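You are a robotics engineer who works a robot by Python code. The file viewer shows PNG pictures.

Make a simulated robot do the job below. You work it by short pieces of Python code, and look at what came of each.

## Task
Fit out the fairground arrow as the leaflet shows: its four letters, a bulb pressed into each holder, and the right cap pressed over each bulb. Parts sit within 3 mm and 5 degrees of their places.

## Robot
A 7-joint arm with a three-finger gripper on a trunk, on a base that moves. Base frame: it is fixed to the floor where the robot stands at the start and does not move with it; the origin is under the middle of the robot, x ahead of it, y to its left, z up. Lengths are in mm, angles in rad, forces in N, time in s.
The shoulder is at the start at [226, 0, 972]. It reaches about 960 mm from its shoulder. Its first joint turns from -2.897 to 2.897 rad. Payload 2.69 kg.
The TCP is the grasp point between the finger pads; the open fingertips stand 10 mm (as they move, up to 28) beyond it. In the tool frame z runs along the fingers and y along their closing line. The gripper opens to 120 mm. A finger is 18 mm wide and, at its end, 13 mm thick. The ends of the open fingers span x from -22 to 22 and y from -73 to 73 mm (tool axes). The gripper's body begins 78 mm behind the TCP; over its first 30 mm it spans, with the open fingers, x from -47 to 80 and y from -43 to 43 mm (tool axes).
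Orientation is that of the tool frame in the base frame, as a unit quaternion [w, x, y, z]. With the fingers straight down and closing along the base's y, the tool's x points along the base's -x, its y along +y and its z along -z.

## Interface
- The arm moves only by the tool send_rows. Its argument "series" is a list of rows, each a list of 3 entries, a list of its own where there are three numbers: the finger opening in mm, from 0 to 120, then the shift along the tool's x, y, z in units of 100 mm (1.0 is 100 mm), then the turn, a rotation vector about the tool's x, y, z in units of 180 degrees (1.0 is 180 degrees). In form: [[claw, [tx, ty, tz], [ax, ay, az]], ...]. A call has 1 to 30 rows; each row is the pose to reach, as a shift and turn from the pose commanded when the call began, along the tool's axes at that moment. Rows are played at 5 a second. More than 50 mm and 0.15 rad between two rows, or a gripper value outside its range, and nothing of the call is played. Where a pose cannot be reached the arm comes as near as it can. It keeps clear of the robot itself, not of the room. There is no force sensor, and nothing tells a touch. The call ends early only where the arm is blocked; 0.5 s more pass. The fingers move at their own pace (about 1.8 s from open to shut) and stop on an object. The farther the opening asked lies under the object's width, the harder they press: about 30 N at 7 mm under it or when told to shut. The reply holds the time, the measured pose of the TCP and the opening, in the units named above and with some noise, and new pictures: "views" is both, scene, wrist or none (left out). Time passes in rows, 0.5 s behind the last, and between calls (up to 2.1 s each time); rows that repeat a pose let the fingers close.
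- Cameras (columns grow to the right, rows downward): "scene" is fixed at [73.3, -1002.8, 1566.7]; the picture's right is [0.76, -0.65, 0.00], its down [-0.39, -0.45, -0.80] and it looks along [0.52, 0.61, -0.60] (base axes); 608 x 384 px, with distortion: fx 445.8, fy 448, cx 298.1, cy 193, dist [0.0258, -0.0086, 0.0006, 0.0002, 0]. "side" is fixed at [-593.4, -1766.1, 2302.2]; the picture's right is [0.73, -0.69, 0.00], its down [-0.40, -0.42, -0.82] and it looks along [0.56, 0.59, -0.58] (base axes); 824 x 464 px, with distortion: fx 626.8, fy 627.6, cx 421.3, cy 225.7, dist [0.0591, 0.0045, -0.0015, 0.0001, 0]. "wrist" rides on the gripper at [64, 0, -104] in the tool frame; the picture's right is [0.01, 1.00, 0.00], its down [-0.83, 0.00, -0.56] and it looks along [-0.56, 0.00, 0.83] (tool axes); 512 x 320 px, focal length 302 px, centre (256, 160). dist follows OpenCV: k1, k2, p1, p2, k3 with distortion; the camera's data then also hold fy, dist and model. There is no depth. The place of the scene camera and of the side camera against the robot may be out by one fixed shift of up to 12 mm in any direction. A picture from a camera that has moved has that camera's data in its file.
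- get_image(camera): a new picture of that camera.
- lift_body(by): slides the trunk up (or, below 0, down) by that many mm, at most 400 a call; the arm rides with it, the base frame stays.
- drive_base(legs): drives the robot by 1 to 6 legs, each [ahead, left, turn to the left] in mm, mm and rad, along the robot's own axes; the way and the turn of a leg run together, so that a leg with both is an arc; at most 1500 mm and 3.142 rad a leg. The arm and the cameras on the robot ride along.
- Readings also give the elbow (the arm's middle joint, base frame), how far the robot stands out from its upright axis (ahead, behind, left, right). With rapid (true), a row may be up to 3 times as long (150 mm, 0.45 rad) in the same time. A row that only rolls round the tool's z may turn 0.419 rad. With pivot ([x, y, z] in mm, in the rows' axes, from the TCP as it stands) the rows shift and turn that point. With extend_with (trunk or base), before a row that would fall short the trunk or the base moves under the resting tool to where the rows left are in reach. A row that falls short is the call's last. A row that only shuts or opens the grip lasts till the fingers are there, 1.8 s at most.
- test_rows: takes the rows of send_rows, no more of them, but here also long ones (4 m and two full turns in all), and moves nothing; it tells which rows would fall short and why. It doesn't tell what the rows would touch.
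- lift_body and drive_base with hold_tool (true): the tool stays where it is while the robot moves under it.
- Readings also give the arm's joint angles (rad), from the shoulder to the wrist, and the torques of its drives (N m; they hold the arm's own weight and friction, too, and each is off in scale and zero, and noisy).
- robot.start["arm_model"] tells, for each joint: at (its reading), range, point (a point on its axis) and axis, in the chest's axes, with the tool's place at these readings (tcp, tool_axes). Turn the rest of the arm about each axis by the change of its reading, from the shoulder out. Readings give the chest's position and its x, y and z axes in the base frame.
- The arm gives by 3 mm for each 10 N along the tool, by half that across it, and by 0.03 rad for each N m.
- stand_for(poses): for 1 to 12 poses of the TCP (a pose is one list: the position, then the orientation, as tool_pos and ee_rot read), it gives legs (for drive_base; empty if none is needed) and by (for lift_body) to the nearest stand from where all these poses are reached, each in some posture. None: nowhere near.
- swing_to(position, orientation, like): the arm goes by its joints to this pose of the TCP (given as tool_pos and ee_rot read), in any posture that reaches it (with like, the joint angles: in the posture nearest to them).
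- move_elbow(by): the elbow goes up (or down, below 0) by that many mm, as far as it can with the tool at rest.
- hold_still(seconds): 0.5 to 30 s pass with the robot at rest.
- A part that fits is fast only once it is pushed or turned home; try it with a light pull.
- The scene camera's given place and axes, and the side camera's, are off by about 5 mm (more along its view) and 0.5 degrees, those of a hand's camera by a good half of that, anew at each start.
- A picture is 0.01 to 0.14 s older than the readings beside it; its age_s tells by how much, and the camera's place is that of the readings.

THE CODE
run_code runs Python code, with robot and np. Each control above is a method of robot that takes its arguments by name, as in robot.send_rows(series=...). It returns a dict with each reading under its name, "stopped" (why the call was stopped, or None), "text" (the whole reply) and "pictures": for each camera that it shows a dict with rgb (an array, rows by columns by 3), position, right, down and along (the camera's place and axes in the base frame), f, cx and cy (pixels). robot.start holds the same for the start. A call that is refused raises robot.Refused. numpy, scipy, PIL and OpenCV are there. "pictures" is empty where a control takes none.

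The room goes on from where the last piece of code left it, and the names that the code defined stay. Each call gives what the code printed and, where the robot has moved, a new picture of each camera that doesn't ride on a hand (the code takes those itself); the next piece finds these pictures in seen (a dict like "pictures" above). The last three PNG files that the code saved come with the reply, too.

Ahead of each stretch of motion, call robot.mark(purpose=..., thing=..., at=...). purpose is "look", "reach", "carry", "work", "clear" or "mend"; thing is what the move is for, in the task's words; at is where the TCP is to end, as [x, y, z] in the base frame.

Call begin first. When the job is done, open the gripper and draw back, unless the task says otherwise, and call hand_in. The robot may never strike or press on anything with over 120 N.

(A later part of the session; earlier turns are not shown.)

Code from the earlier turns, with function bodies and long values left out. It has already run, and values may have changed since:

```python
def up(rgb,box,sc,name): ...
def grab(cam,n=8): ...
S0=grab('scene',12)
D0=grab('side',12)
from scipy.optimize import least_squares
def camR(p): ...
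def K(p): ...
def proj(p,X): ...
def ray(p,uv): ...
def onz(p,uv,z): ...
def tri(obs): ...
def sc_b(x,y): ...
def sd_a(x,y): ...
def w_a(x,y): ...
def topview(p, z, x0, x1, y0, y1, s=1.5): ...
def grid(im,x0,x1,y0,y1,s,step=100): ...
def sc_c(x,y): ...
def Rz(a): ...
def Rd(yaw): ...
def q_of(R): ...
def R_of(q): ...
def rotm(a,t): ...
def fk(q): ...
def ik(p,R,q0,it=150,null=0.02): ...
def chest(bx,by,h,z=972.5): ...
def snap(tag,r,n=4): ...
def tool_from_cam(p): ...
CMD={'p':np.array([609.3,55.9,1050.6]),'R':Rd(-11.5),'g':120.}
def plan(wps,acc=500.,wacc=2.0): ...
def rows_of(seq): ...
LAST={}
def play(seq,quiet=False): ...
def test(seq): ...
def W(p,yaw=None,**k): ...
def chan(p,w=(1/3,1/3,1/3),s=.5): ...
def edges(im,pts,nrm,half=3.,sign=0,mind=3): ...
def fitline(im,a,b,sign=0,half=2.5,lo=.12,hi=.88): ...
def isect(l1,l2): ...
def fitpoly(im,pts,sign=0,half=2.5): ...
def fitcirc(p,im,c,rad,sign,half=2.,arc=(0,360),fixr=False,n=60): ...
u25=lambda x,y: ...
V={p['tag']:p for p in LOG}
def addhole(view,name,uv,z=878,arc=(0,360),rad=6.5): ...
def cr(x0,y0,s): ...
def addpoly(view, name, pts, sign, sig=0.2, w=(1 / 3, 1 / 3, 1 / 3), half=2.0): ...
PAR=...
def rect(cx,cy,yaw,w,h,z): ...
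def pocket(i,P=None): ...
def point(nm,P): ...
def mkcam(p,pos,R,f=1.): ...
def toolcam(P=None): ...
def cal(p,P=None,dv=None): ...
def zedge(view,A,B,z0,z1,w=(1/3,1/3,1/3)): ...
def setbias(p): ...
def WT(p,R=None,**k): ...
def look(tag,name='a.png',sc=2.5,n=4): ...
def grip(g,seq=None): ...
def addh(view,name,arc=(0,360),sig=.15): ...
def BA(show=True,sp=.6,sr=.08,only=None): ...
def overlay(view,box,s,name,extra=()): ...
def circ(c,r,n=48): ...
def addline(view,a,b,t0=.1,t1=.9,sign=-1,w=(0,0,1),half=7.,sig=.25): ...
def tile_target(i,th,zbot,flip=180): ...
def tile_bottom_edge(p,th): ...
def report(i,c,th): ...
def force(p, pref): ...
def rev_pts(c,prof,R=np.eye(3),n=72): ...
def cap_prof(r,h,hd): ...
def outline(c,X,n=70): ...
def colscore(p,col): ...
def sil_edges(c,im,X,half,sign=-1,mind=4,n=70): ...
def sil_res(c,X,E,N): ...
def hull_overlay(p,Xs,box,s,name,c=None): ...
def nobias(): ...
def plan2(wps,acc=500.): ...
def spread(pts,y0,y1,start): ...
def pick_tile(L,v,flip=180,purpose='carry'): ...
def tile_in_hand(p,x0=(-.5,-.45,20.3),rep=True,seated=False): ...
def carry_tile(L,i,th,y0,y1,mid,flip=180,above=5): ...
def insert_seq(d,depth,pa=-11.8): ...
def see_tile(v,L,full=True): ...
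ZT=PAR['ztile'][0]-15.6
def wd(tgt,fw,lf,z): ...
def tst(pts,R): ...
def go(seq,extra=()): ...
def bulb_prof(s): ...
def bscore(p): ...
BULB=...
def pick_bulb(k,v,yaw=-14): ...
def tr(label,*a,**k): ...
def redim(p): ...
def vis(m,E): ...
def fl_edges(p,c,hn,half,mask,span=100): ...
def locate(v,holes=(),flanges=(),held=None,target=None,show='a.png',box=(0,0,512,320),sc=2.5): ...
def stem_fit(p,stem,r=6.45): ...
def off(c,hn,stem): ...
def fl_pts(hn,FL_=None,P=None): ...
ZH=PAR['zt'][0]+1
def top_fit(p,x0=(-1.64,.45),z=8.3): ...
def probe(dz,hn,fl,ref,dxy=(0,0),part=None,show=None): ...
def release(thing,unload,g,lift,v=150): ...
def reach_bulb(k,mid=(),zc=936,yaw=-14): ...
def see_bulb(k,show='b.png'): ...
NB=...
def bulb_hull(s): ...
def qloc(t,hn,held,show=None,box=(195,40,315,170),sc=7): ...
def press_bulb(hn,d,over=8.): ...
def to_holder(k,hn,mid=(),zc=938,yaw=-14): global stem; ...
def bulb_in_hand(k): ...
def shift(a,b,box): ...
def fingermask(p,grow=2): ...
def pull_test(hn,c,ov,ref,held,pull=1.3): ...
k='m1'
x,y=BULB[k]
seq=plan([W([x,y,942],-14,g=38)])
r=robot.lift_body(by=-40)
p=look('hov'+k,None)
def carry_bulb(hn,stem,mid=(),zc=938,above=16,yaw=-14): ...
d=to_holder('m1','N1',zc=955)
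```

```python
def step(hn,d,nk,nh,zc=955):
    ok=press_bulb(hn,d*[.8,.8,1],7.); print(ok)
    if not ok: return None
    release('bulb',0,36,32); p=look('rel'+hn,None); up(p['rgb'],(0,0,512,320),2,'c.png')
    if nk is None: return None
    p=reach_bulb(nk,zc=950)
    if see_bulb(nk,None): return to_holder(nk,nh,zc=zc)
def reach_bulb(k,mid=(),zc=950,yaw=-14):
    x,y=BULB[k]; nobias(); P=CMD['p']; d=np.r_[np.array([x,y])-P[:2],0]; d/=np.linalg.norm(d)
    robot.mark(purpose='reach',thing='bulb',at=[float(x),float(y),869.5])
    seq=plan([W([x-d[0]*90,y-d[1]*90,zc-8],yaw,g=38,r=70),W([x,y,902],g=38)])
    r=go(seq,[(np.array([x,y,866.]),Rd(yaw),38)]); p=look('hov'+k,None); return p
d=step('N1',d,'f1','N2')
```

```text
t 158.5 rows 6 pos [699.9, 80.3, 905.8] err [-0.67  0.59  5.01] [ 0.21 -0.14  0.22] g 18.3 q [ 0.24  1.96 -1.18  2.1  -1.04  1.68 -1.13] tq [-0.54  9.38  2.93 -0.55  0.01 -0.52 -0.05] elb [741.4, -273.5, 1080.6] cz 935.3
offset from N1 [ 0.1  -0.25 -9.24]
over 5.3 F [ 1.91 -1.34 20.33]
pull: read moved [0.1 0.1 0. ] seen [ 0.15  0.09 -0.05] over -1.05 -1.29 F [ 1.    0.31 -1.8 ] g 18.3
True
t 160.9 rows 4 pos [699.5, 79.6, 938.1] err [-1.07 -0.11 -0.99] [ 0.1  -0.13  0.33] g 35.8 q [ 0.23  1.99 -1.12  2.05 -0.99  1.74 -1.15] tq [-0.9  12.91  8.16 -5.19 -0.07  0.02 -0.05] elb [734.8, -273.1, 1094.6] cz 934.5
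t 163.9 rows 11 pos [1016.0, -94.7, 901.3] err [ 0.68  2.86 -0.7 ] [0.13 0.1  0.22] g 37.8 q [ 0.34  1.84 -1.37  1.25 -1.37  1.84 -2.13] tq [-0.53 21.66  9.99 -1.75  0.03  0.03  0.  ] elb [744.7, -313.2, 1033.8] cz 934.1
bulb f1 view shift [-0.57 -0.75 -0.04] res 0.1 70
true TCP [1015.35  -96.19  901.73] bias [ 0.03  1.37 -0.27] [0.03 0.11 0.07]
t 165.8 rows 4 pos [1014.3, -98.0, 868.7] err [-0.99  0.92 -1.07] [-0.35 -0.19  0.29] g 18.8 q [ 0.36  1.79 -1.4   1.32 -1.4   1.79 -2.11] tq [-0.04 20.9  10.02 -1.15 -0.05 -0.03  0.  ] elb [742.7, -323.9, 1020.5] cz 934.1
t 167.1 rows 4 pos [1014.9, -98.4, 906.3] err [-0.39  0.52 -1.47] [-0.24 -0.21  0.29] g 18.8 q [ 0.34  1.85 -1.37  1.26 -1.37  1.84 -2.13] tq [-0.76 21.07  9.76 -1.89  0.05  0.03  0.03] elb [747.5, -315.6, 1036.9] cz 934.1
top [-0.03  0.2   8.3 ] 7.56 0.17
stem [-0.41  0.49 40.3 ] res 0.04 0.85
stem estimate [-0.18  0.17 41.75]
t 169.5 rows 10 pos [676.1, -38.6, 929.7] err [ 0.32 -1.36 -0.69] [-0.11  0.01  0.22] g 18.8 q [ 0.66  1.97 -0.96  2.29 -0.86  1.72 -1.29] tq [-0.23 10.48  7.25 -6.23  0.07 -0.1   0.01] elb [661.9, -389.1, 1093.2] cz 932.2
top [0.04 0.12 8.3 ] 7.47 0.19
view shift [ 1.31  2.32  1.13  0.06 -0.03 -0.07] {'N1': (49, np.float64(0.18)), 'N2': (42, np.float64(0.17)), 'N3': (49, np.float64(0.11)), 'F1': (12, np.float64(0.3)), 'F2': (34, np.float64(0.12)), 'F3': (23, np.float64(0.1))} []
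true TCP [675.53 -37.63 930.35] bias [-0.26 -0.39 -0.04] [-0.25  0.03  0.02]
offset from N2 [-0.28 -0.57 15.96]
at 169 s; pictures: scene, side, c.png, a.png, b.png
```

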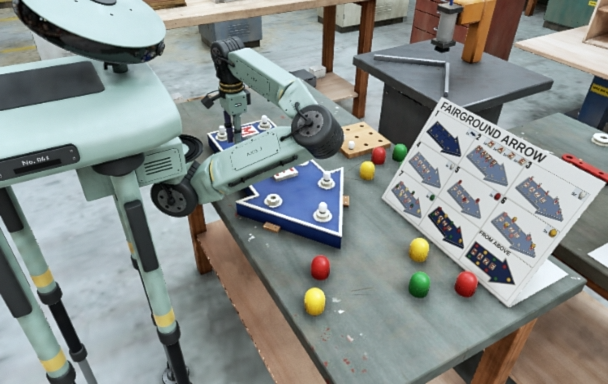

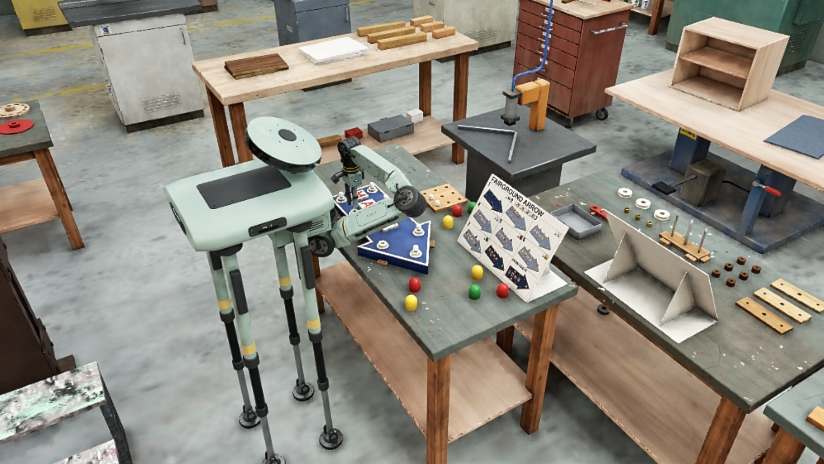

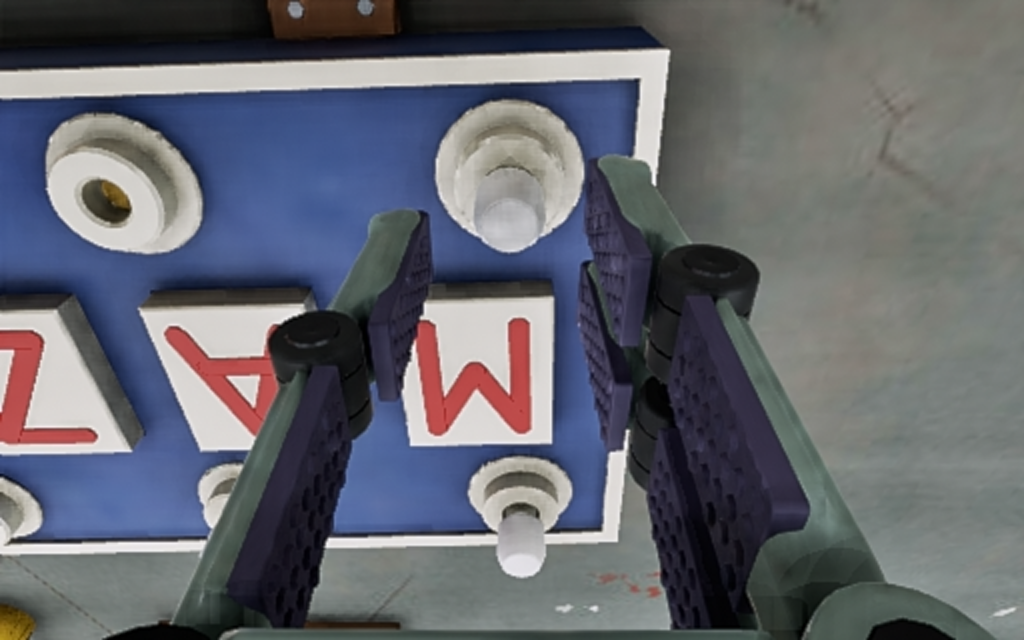

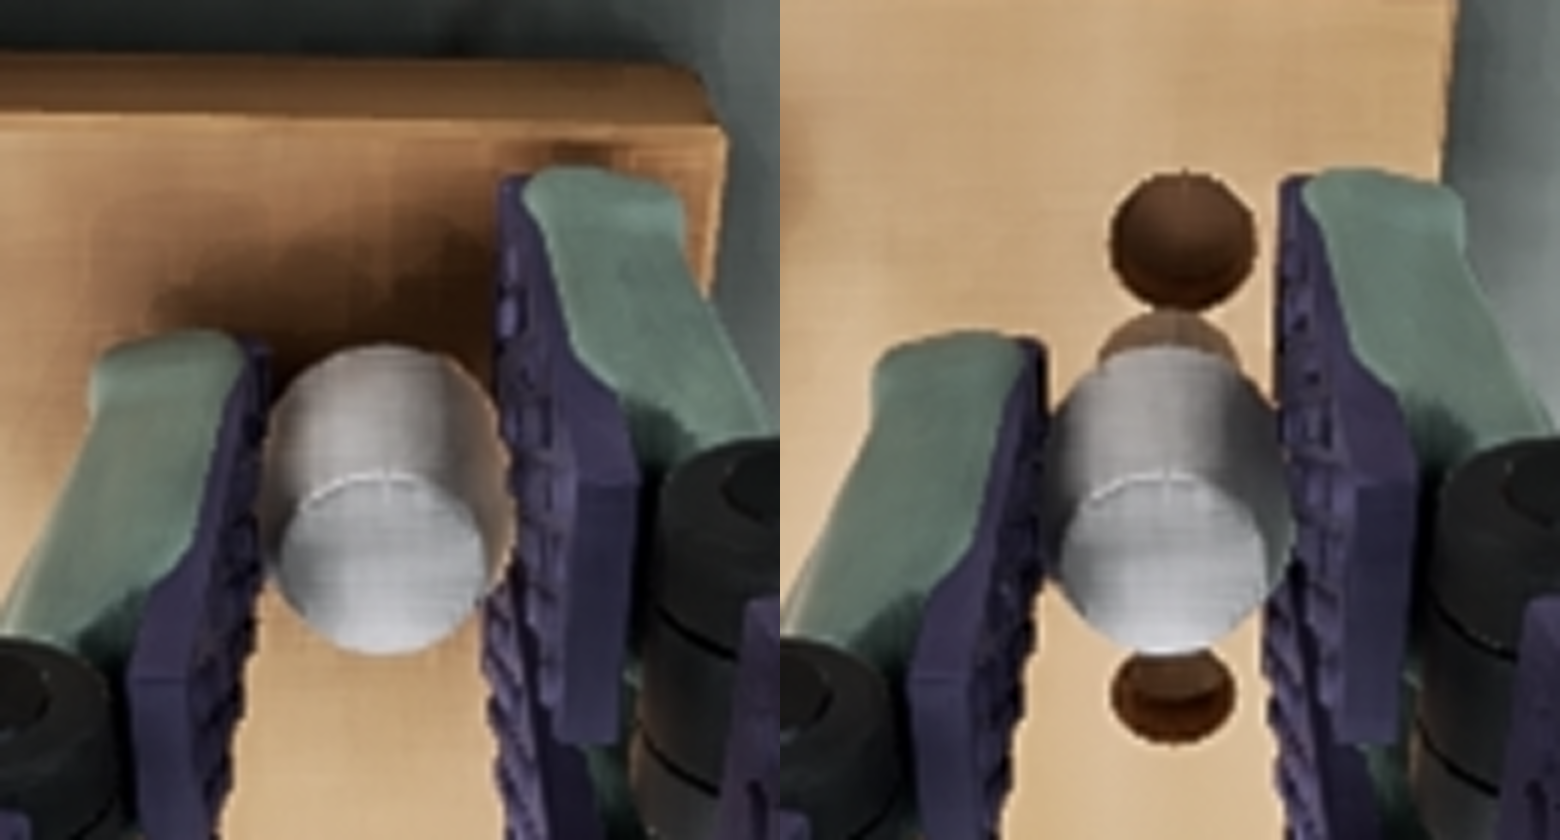

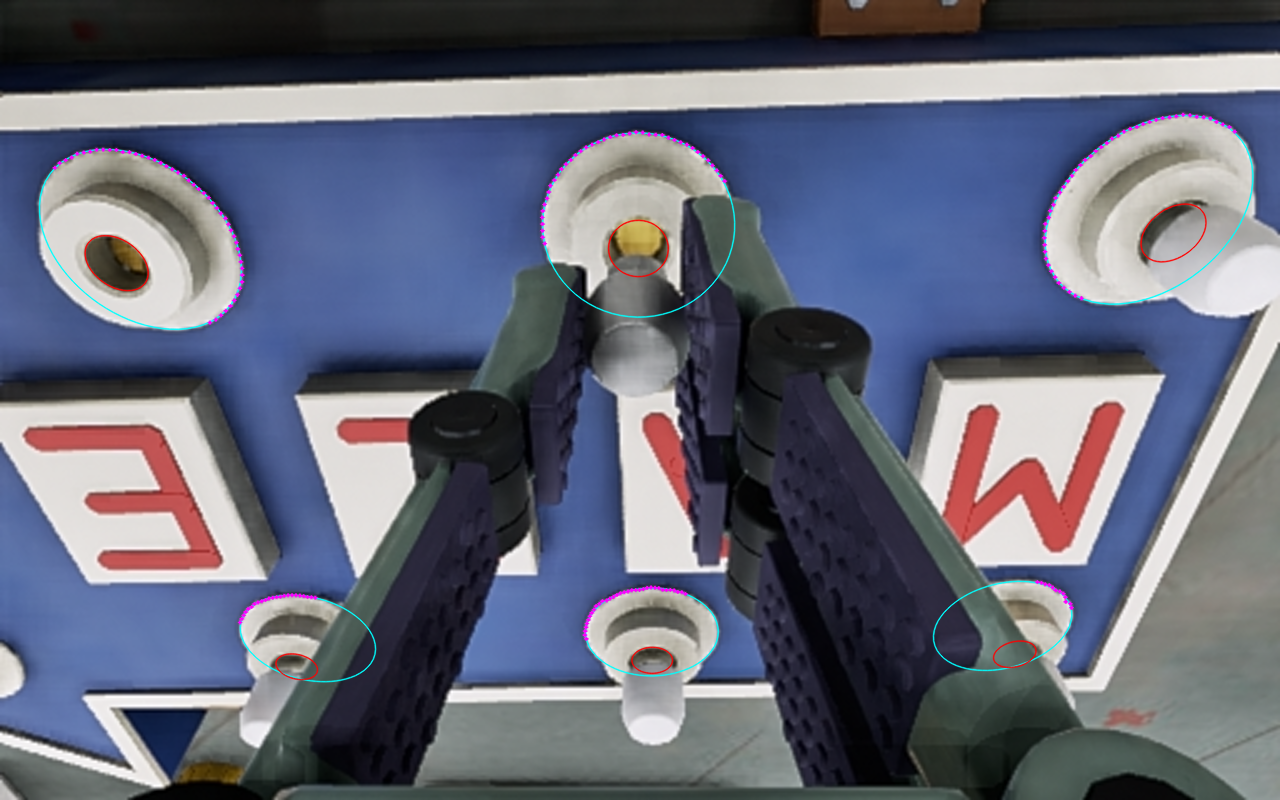

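```python
d=step('N2',d,'f2','N3')
```

```text
t 170.9 rows 6 pos [676.6, -38.2, 905.7] err [ 0.59 -1.42  6.97] [-0.26 -0.2   0.11] g 18.8 q [ 0.66  1.95 -1.01  2.33 -0.91  1.68 -1.28] tq [-0.64  8.92  0.81 -0.9  -0.64 -1.19  0.01] elb [664.7, -394.1, 1084.1] cz 931.7
offset from N2 [-0.4  -0.19 -8.08]
over 7.6 F [-2.02 -3.51 27.6 ]
pull: read moved [ 0.1  0.1 -0.1] seen [0.06 0.14 0.  ] over -0.84 -1.56 F [ 0.72 -4.8   2.73] g 18.8
True
t 173.2 rows 4 pos [675.8, -35.6, 936.7] err [-0.21  1.18 -2.46] [-0.26 -0.2   0.11] g 35.6 q [ 0.65  1.99 -0.94  2.27 -0.85  1.72 -1.29] tq [ 0.02 11.28  7.46 -5.66  0.03 -0.02  0.01] elb [660.4, -391.1, 1096.1] cz 931.1
t 175.8 rows 10 pos [999.9, -151.3, 900.6] err [-1.18 -0.32 -1.4 ] [-0.34  0.04  0.11] g 37.6 q [ 0.48  1.85 -1.37  1.35 -1.33  1.82 -2.17] tq [ 0.26 19.96  9.81 -1.67 -0.19 -0.13  0.01] elb [720.7, -356.1, 1042.0] cz 933.6
bulb f2 view shift [-0.03  0.13 -0.1 ] res 0.12 70
true TCP [ 998.83 -152.1   901.51] bias [-2.25 -1.12 -0.49] [-0.34 -0.01 -0.21]
t 177.7 rows 4 pos [1001.1, -149.7, 868.4] err [-2.23  0.15 -1.59] [-0.   -0.05  0.24] g 18.7 q [ 0.5   1.81 -1.4   1.39 -1.36  1.77 -2.17] tq [ 0.   20.09 10.21 -1.47 -0.04 -0.06 -0.07] elb [719.8, -359.6, 1024.0] cz 933.6
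t 178.9 rows 4 pos [1004.6, -149.5, 907.4] err [ 1.27  0.35 -0.59] [-0.   -0.05  0.24] g 18.7 q [ 0.47  1.86 -1.37  1.33 -1.33  1.82 -2.19] tq [ 0.19 20.87 10.05 -1.7  -0.07 -0.09 -0.02] elb [720.7, -350.2, 1041.9] cz 933.5
top [-0.03  0.51  8.3 ] 7.55 0.14
stem [ 0.45  0.15 40.3 ] res 0.12 0.95
stem estimate [ 0.27  0.22 41.49]
t 181.6 rows 11 pos [652.9, -155.9, 929.0] err [ 1.37 -0.65 -1.14] [ 0.2  -0.26 -0.01] g 18.7 q [ 1.11  1.86 -0.81  2.42 -0.79  1.79 -1.58] tq [-0.6  11.43  6.29 -6.64  0.03  0.11 -0.1 ] elb [539.5, -486.0, 1064.1] cz 935.3
top [0.91 0.44 8.3 ] 7.44 0.12
Traceback (most recent call last):
  File "code79", line 1, in <module>
    d=step('N2',d,'f2','N3')
  File "code78", line 8, in step
    if see_bulb(nk,None): return to_holder(nk,nh,zc=zc)
                                 ~~~~~~~~~^^^^^^^^^^^^^
  File "code67", line 10, in to_holder
    t2=top_fit(p,t[:2]); assert np.abs(t2-t).max()<.8
                                ^^^^^^^^^^^^^^^^^^^^^
AssertionError
at 182 s; pictures: scene, side, c.png, a.png
```

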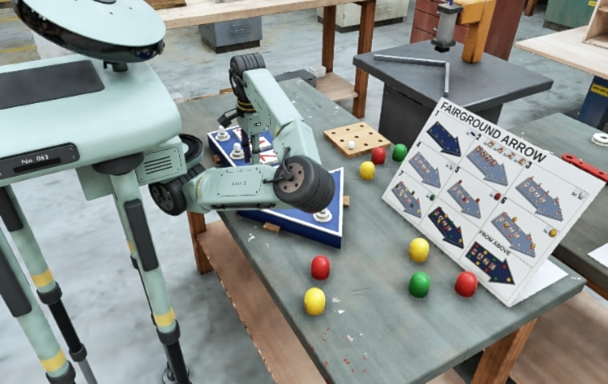

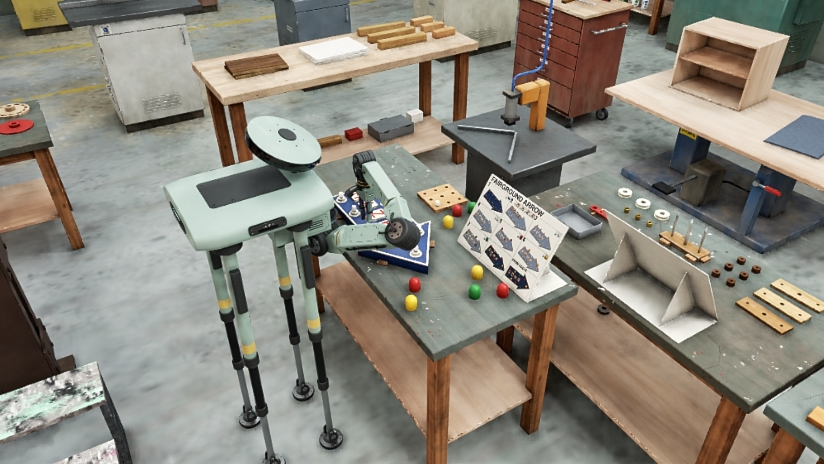

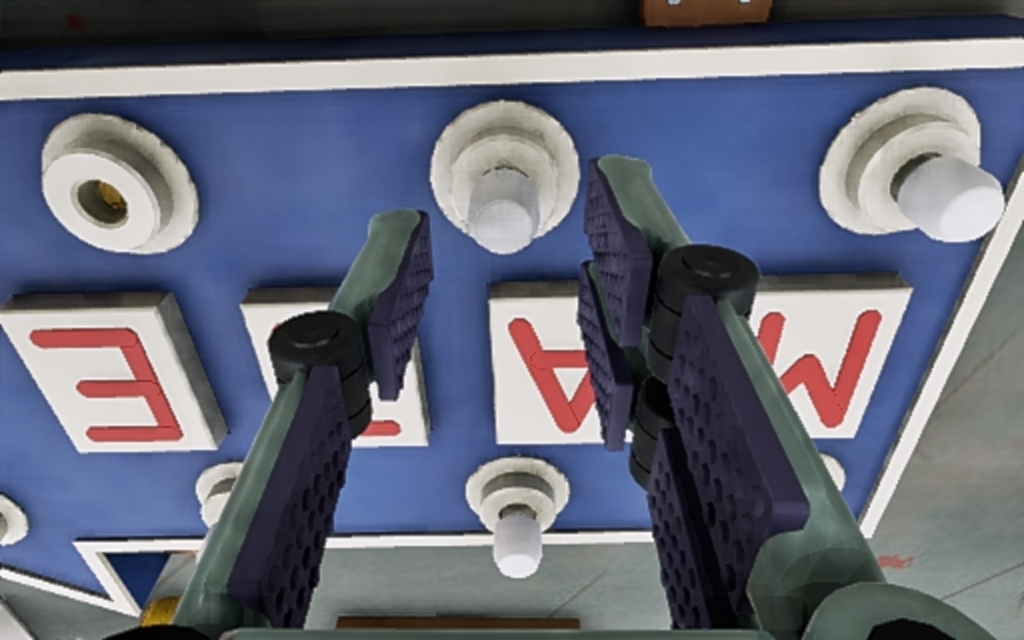

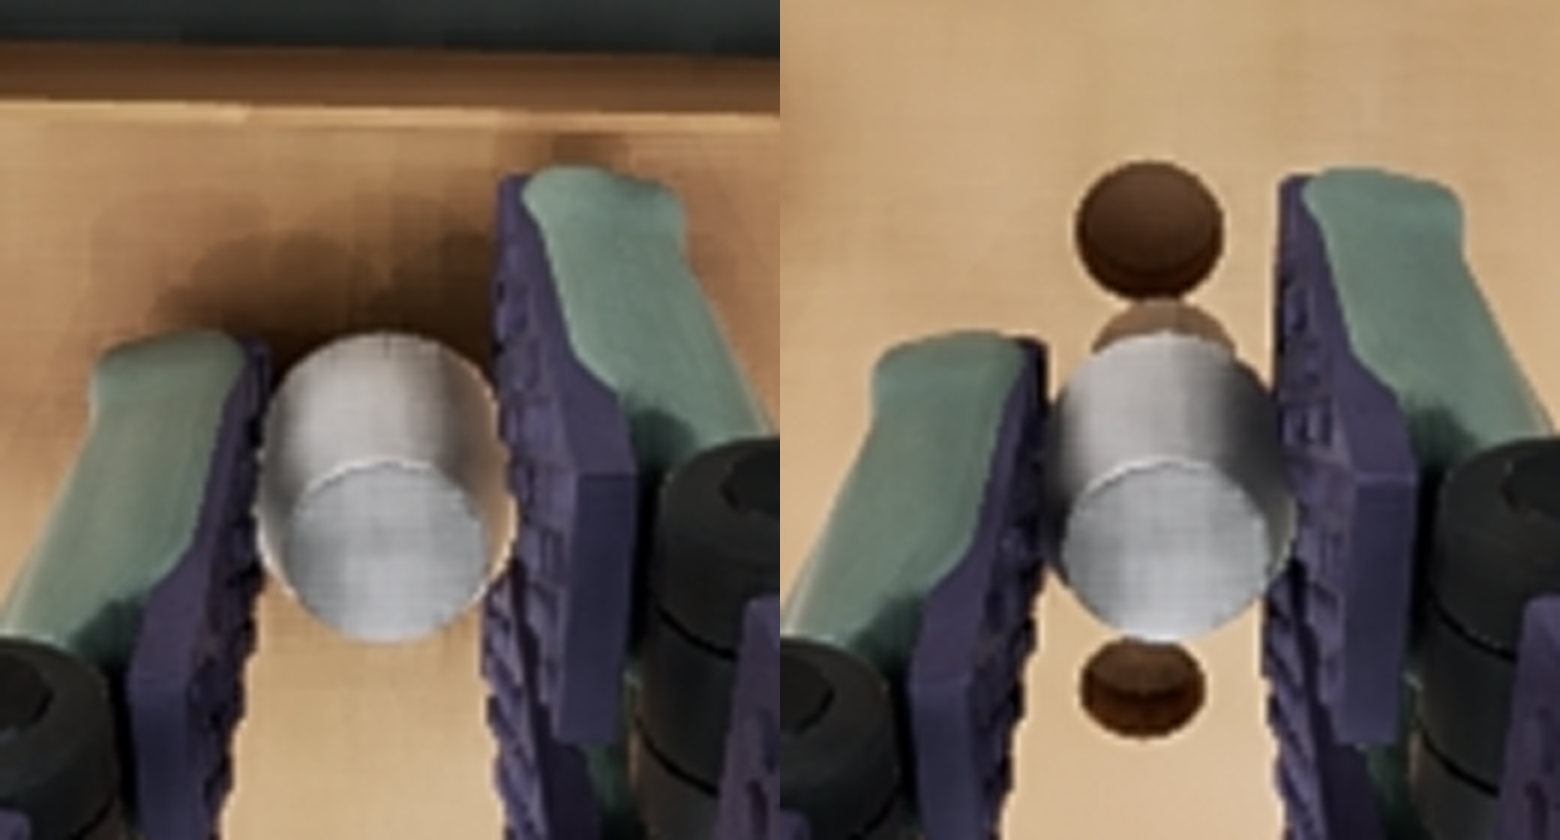

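```python
p=V['lowN3']; t=top_fit(p,(.9,.44)); top_fit(V['liftf2'],(.9,.44)); top_fit(V['gripf2'],(.9,.44)); stem_fit(p,[.45,.15,40.3])
stem=np.array([.82,.17,41.5])
c=locate('lowN3',flanges=NB['N3'][0],target='N3',held=bulb_hull(stem),show='b.png'); setbias(p); d=off(c,'N3',stem)
```

```text
top [0.94 0.43 8.3 ] 7.46 0.15
top [1.36 0.35 8.3 ] 7.39 0.13
top [1.17 0.46 8.3 ] 7.61 0.17
stem [ 1.05 -1.34 40.3 ] res 0.16 0.925
view shift [-0.2   0.79  1.1   0.02  0.04  0.1 ] {'N2': (49, np.float64(0.19)), 'N3': (42, np.float64(0.2)), 'N4': (46, np.float64(0.28)), 'F2': (12, np.float64(0.3)), 'F3': (33, np.float64(0.21)), 'F4': (26, np.float64(0.15))} []
true TCP [ 651.71 -155.78  928.8 ] bias [ 0.19 -0.53 -1.33] [ 0.08 -0.16 -0.08]
offset from N3 [-0.24 -0.38 14.66]
at 182 s; pictures: b.png
```

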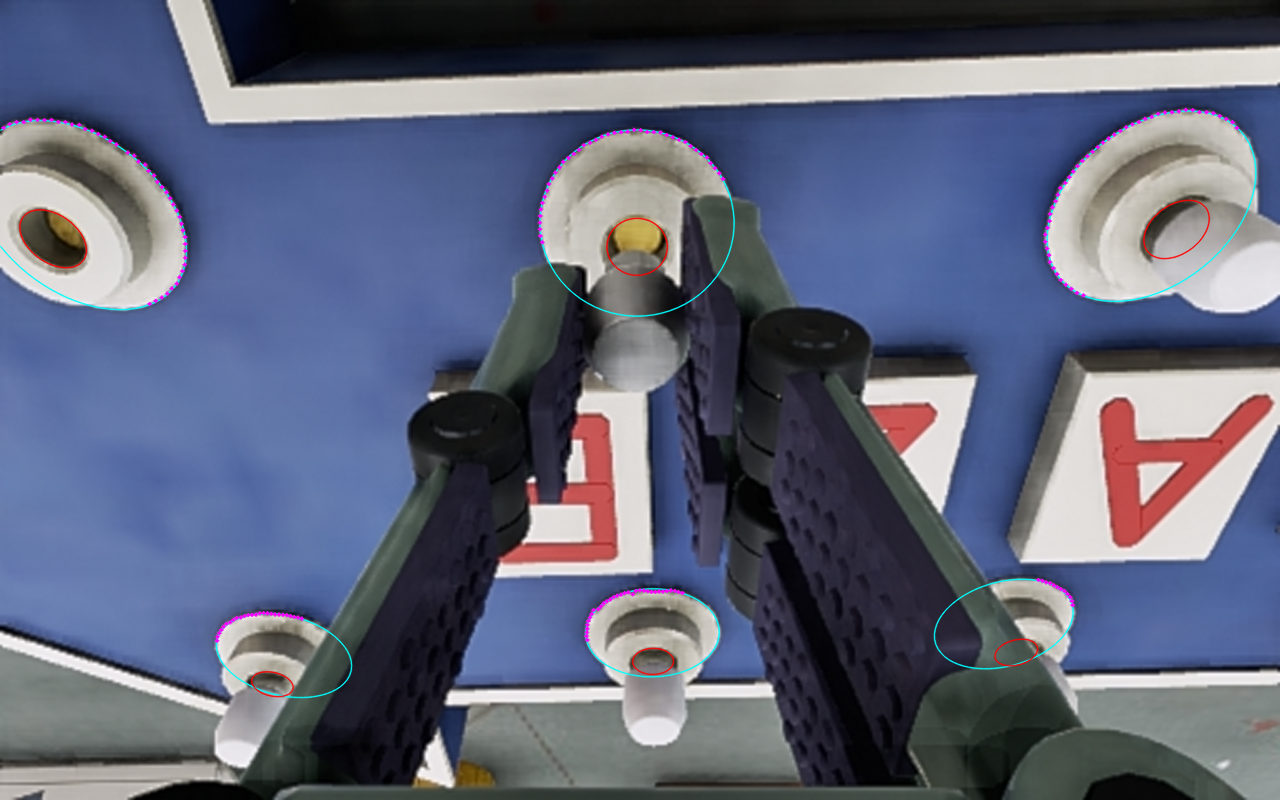

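```python
def top_fit(p,x0=(-.3,.4),z=8.3):
    best=None
    for dx in (-1,0,1):
        try: c,rad,res,fr=fitcirc(toolcam(),chan(p),[x0[0]+dx,x0[1],z],7.5,-1,2.5,arc=(100,260),fixr=True)
        except Exception: continue
        sc_=res/fr
        if best is None or sc_<best[0]: best=(sc_,c,res)
    c,rad,res,fr=fitcirc(toolcam(),chan(p),best[1],7.5,-1,1.2); print('top',c,round(rad,2),round(res,2),'far arc',best[1][:2]); return c
d=step('N3',d,'f3','N4')
```

```text
t 183.0 rows 6 pos [651.3, -156.1, 906.1] err [-0.42 -1.16  6.32] [ 0.3  -0.38 -0.01] g 18.7 q [ 1.11  1.83 -0.86  2.47 -0.84  1.76 -1.57] tq [-0.63  9.31  0.52  0.03 -0.43 -0.5   0.03] elb [542.8, -490.3, 1046.1] cz 934.3
offset from N3 [-0.18  0.11 -8.01]
over 6.4 F [-1.66 -1.65 30.  ]
pull: read moved [0. 0. 0.] seen [ 0.06  0.05 -0.07] over -1.21 -1.17 F [ 1.34 -0.33  1.12] g 18.7
True
t 185.4 rows 4 pos [653.1, -155.0, 938.5] err [ 1.38 -0.06 -0.77] [ 0.31 -0.27  0.11] g 36.3 q [ 1.11  1.87 -0.79  2.4  -0.78  1.81 -1.58] tq [ 0.03 11.06  5.83 -5.97 -0.04  0.    0.01] elb [540.1, -483.3, 1060.2] cz 933.0
t 188.1 rows 10 pos [987.1, -203.4, 901.3] err [ 0.34  0.8  -0.7 ] [ 0.    0.   -0.14] g 37.7 q [ 0.6   1.82 -1.33  1.42 -1.35  1.84 -2.23] tq [ 0.15 19.77 10.43 -1.52 -0.06 -0.07  0.  ] elb [693.4, -388.6, 1032.7] cz 933.9
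bulb f3 view shift [-1.1   0.15  0.01] res 0.1 70
true TCP [ 985.1  -205.04  900.42] bias [-1.66 -0.83 -1.58] [-0.09 -0.07 -0.14]
t 190.0 rows 4 pos [987.4, -202.7, 871.1] err [-1.02  0.67  0.02] [-0.09 -0.07  0.19] g 18.9 q [ 0.62  1.81 -1.39  1.45 -1.35  1.78 -2.23] tq [-0.38 19.95 10.35 -1.66  0.01 -0.01 -0.02] elb [693.2, -392.9, 1024.1] cz 932.8
t 191.2 rows 4 pos [986.5, -202.3, 907.9] err [-1.92  1.07 -1.18] [-0.07  0.04  0.19] g 18.9 q [ 0.6   1.86 -1.35  1.4  -1.32  1.83 -2.25] tq [ 0.05 19.91  9.94 -2.    0.01 -0.01 -0.03] elb [693.0, -385.5, 1042.5] cz 932.8
top [0.32 0.12 8.3 ] 7.38 0.14 far arc [0.44 0.1 ]
stem [ 0.12  0.18 40.3 ] res 0.22 0.975
stem estimate [-0.61 -0.01 43.79]
t 193.8 rows 11 pos [617.6, -281.9, 931.6] err [-0.25 -1.06 -0.83] [0.   0.   0.33] g 18.5 q [ 1.69  1.84 -0.79  2.42 -0.79  1.81 -2.16] tq [-0.93 11.17  5.84 -6.42  0.09  0.06 -0.04] elb [348.4, -494.4, 1054.9] cz 933.2
top [1.15 0.38 8.3 ] 7.37 0.16 far arc [1.21 0.29]
Traceback (most recent call last):
  File "code81", line 10, in <module>
    d=step('N3',d,'f3','N4')
  File "code78", line 8, in step
    if see_bulb(nk,None): return to_holder(nk,nh,zc=zc)
                                 ~~~~~~~~~^^^^^^^^^^^^^
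  File "code67", line 10, in to_holder
    t2=top_fit(p,t[:2]); assert np.abs(t2-t).max()<.8
                                ^^^^^^^^^^^^^^^^^^^^^
AssertionError
at 194 s; pictures: scene, side, c.png, a.png
```

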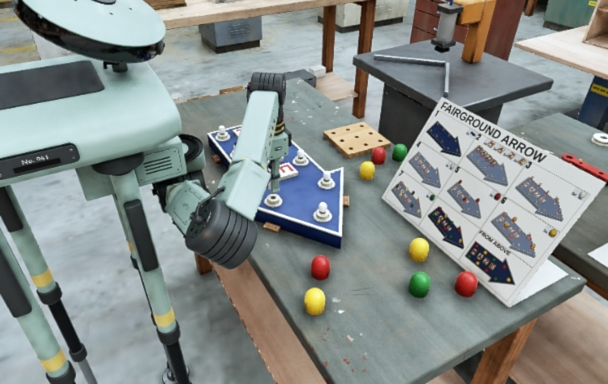

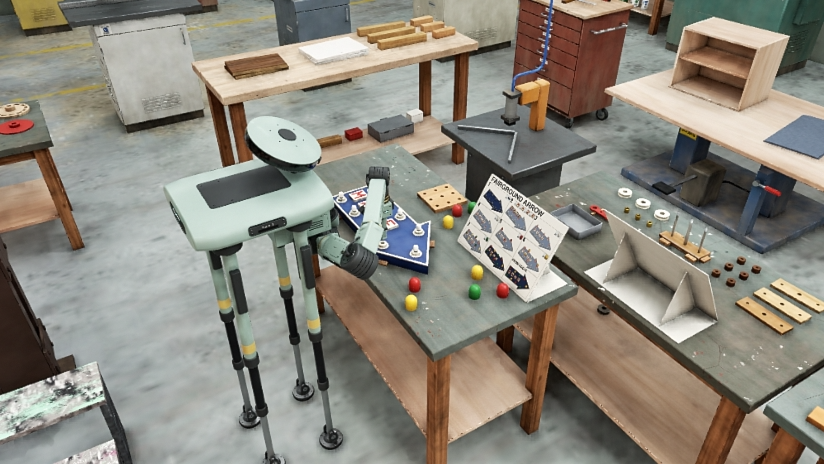

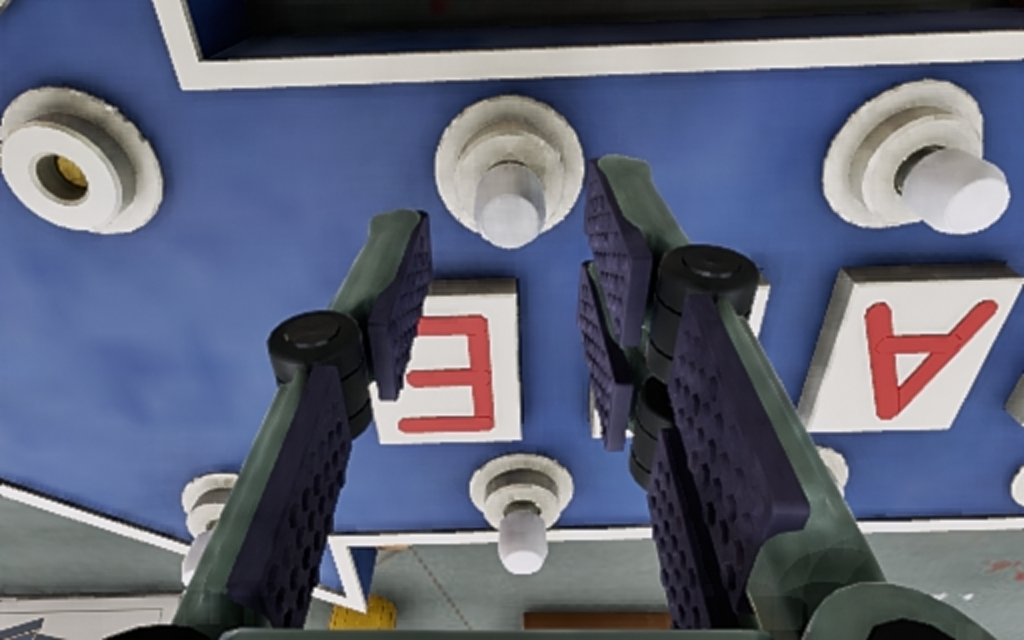

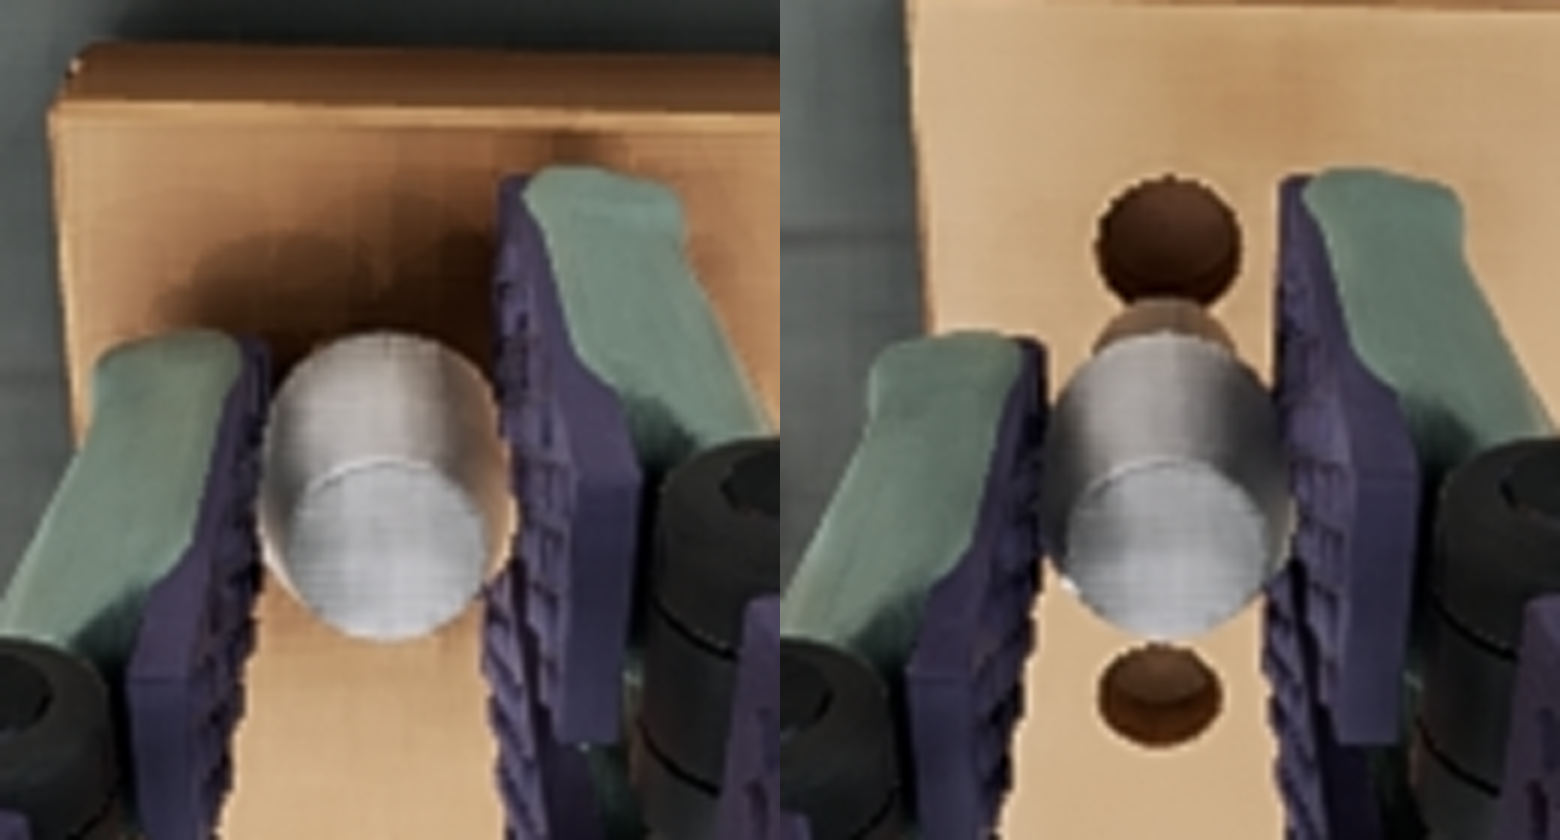

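```python
p=V['lowN4']; stem=np.array([.05,.12,43.5])
c=locate('lowN4',flanges=NB['N4'][0],target='N4',held=bulb_hull(stem),show='b.png'); setbias(p); d=off(c,'N4',stem)
print(shift(V['liftf3'],p,(242,125,268,148)))
```

```text
view shift [ 0.4   0.49 -1.09  0.12 -0.08  0.17] {'N3': (49, np.float64(0.28)), 'N4': (41, np.float64(0.11)), 'T': (49, np.float64(0.3)), 'F3': (14, np.float64(0.35)), 'F4': (35, np.float64(0.09))} []
true TCP [ 617.01 -281.86  930.81] bias [-0.84 -1.02 -1.62] [-0.05 -0.21  0.39]
offset from N4 [-1.29 -0.77 14.66]
[-0.77 -0.04]
at 194 s; pictures: b.png
```

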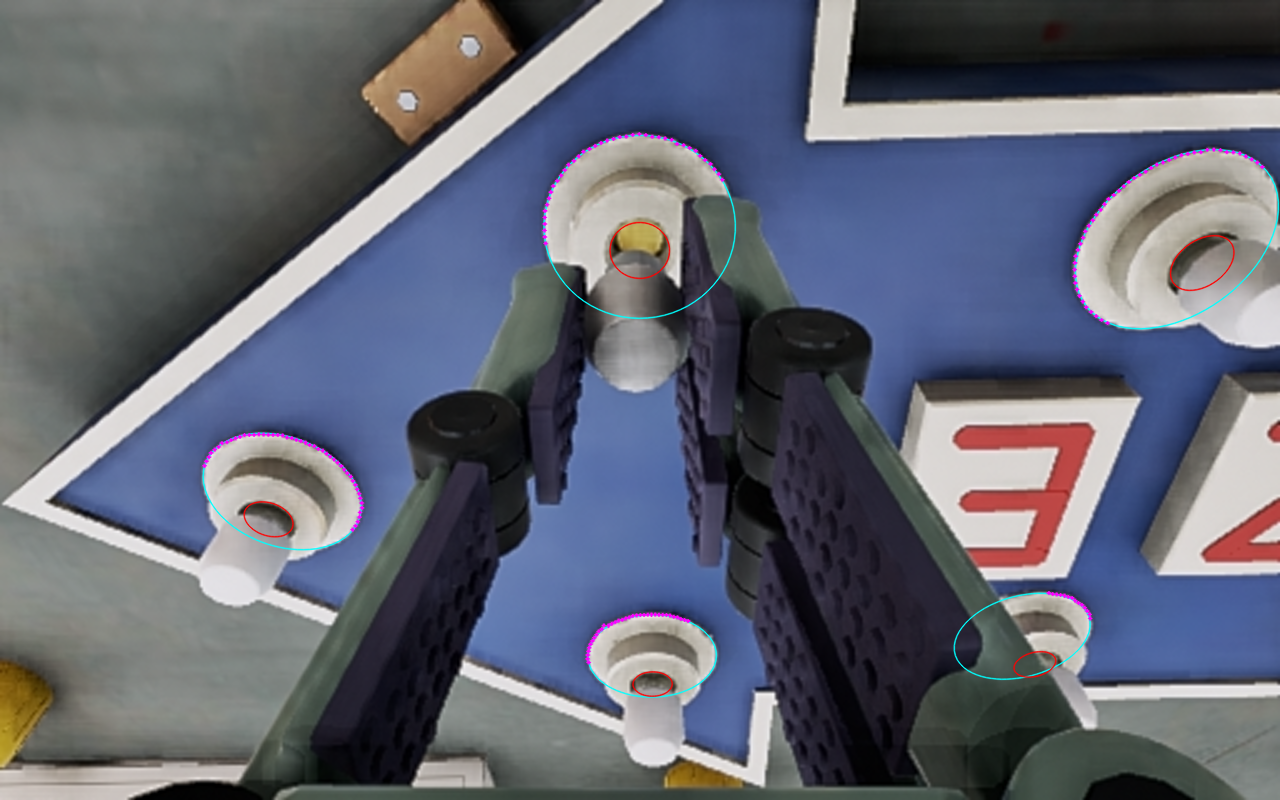

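```python
step('N4',d,None,None)
for v in ('hovA','hovA2','liftA'):
    print(v,cal(V[v])['TP'])
c=cal(V['hovA']); e1=onz(c,[u25(1063,287),u25(1114,0)],ZT); print('leaflet bottom, right end',e1)
c=cal(V['relT']); e2=onz(c,[(285.5,252),(10,257)],ZT); print('leaflet bottom, left end',e2)
c=cal(V['relF4']) if 'vrelF4' in PAR else locate('relF4',flanges=('F3','F4'),target='F4',show=None)
print('base plate corner',onz(c,[u25(497,778),u25(441,565)],ZT+2))
cs=cal(S0); cd=cal(D0)
obj=lambda w,h:np.array([[0,0,0],[w,0,0],[w,h,0],[0,h,0.]])
uv=np.array([[382,198.8],[509,307],[607,182],[442.3,96.8]])
def corners(x):
    R=Rz(x[2]); u=R@[0,-1,0]; v=R@[np.sin(np.radians(x[3])),0,np.cos(np.radians(x[3]))]; o=np.r_[x[:2],ZT+1]; return np.array([o,o+u*x[4],o+u*x[4]+v*x[5],o+v*x[5]])
f=least_squares(lambda x:(proj(cs,corners(x))-uv).ravel(),[880,-420,-11,25,420,300]); print(f.x,f.fun); LEAF=f.x; print(corners(f.x))
up(V['relF4']['rgb'],(130,190,400,320),5,'a.png')
```

```text
t 195.3 rows 6 pos [619.6, -281.6, 907.2] err [ 0.72 -1.38  5.13] [0.   0.   0.33] g 18.6 q [ 1.69  1.82 -0.85  2.47 -0.84  1.77 -2.15] tq [-1.7   9.97  1.52 -0.91 -0.17 -0.91  0.02] elb [346.2, -500.2, 1047.2] cz 934.8
offset from N4 [ 0.15 -0.01 -9.52]
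over 4.6 F [-2.57 -2.82 23.53]
pull: read moved [0.1 0.  0. ] seen [0.05 0.04 0.02] over -1.41 -0.87 F [-0.95 -2.66  6.22] g 18.6
True
t 197.5 rows 4 pos [619.1, -279.5, 938.6] err [ 0.22  0.72 -1.47] [0.   0.   0.33] g 36.3 q [ 1.67  1.85 -0.79  2.4  -0.78  1.83 -2.15] tq [-0.82 11.05  5.76 -5.93  0.02  0.04 -0.03] elb [353.6, -493.9, 1059.9] cz 934.7
hovA [ 695.83 -776.43  902.94]
hovA2 [ 697.64 -782.69  904.47]
liftA [ 698.41 -782.12  910.26]
leaflet bottom, right end [[ 797.76 -835.93  819.72]
 [ 811.2  -767.38  819.72]]
leaflet bottom, left end [[ 886.6  -423.13  819.72]
 [ 819.52 -731.09  819.72]]
view shift [ 0.63  0.33 -1.27 -0.03 -0.    0.01] {'F3': (49, np.float64(0.11)), 'F4': (51, np.float64(0.1))} []
base plate corner [[1066.87 -459.42  821.72]
 [ 912.18 -427.22  821.72]]
[ 880.37 -424.87  -11.29   30.03  417.92  302.41] [-0.08 -0.18  0.13  0.21 -0.15 -0.14  0.12  0.11]
[[ 880.37 -424.87  820.72]
 [ 798.52 -834.69  820.72]
 [ 946.93 -864.33 1082.54]
 [1028.79 -454.51 1082.54]]
at 198 s; pictures: scene, side, c.png, a.png
```

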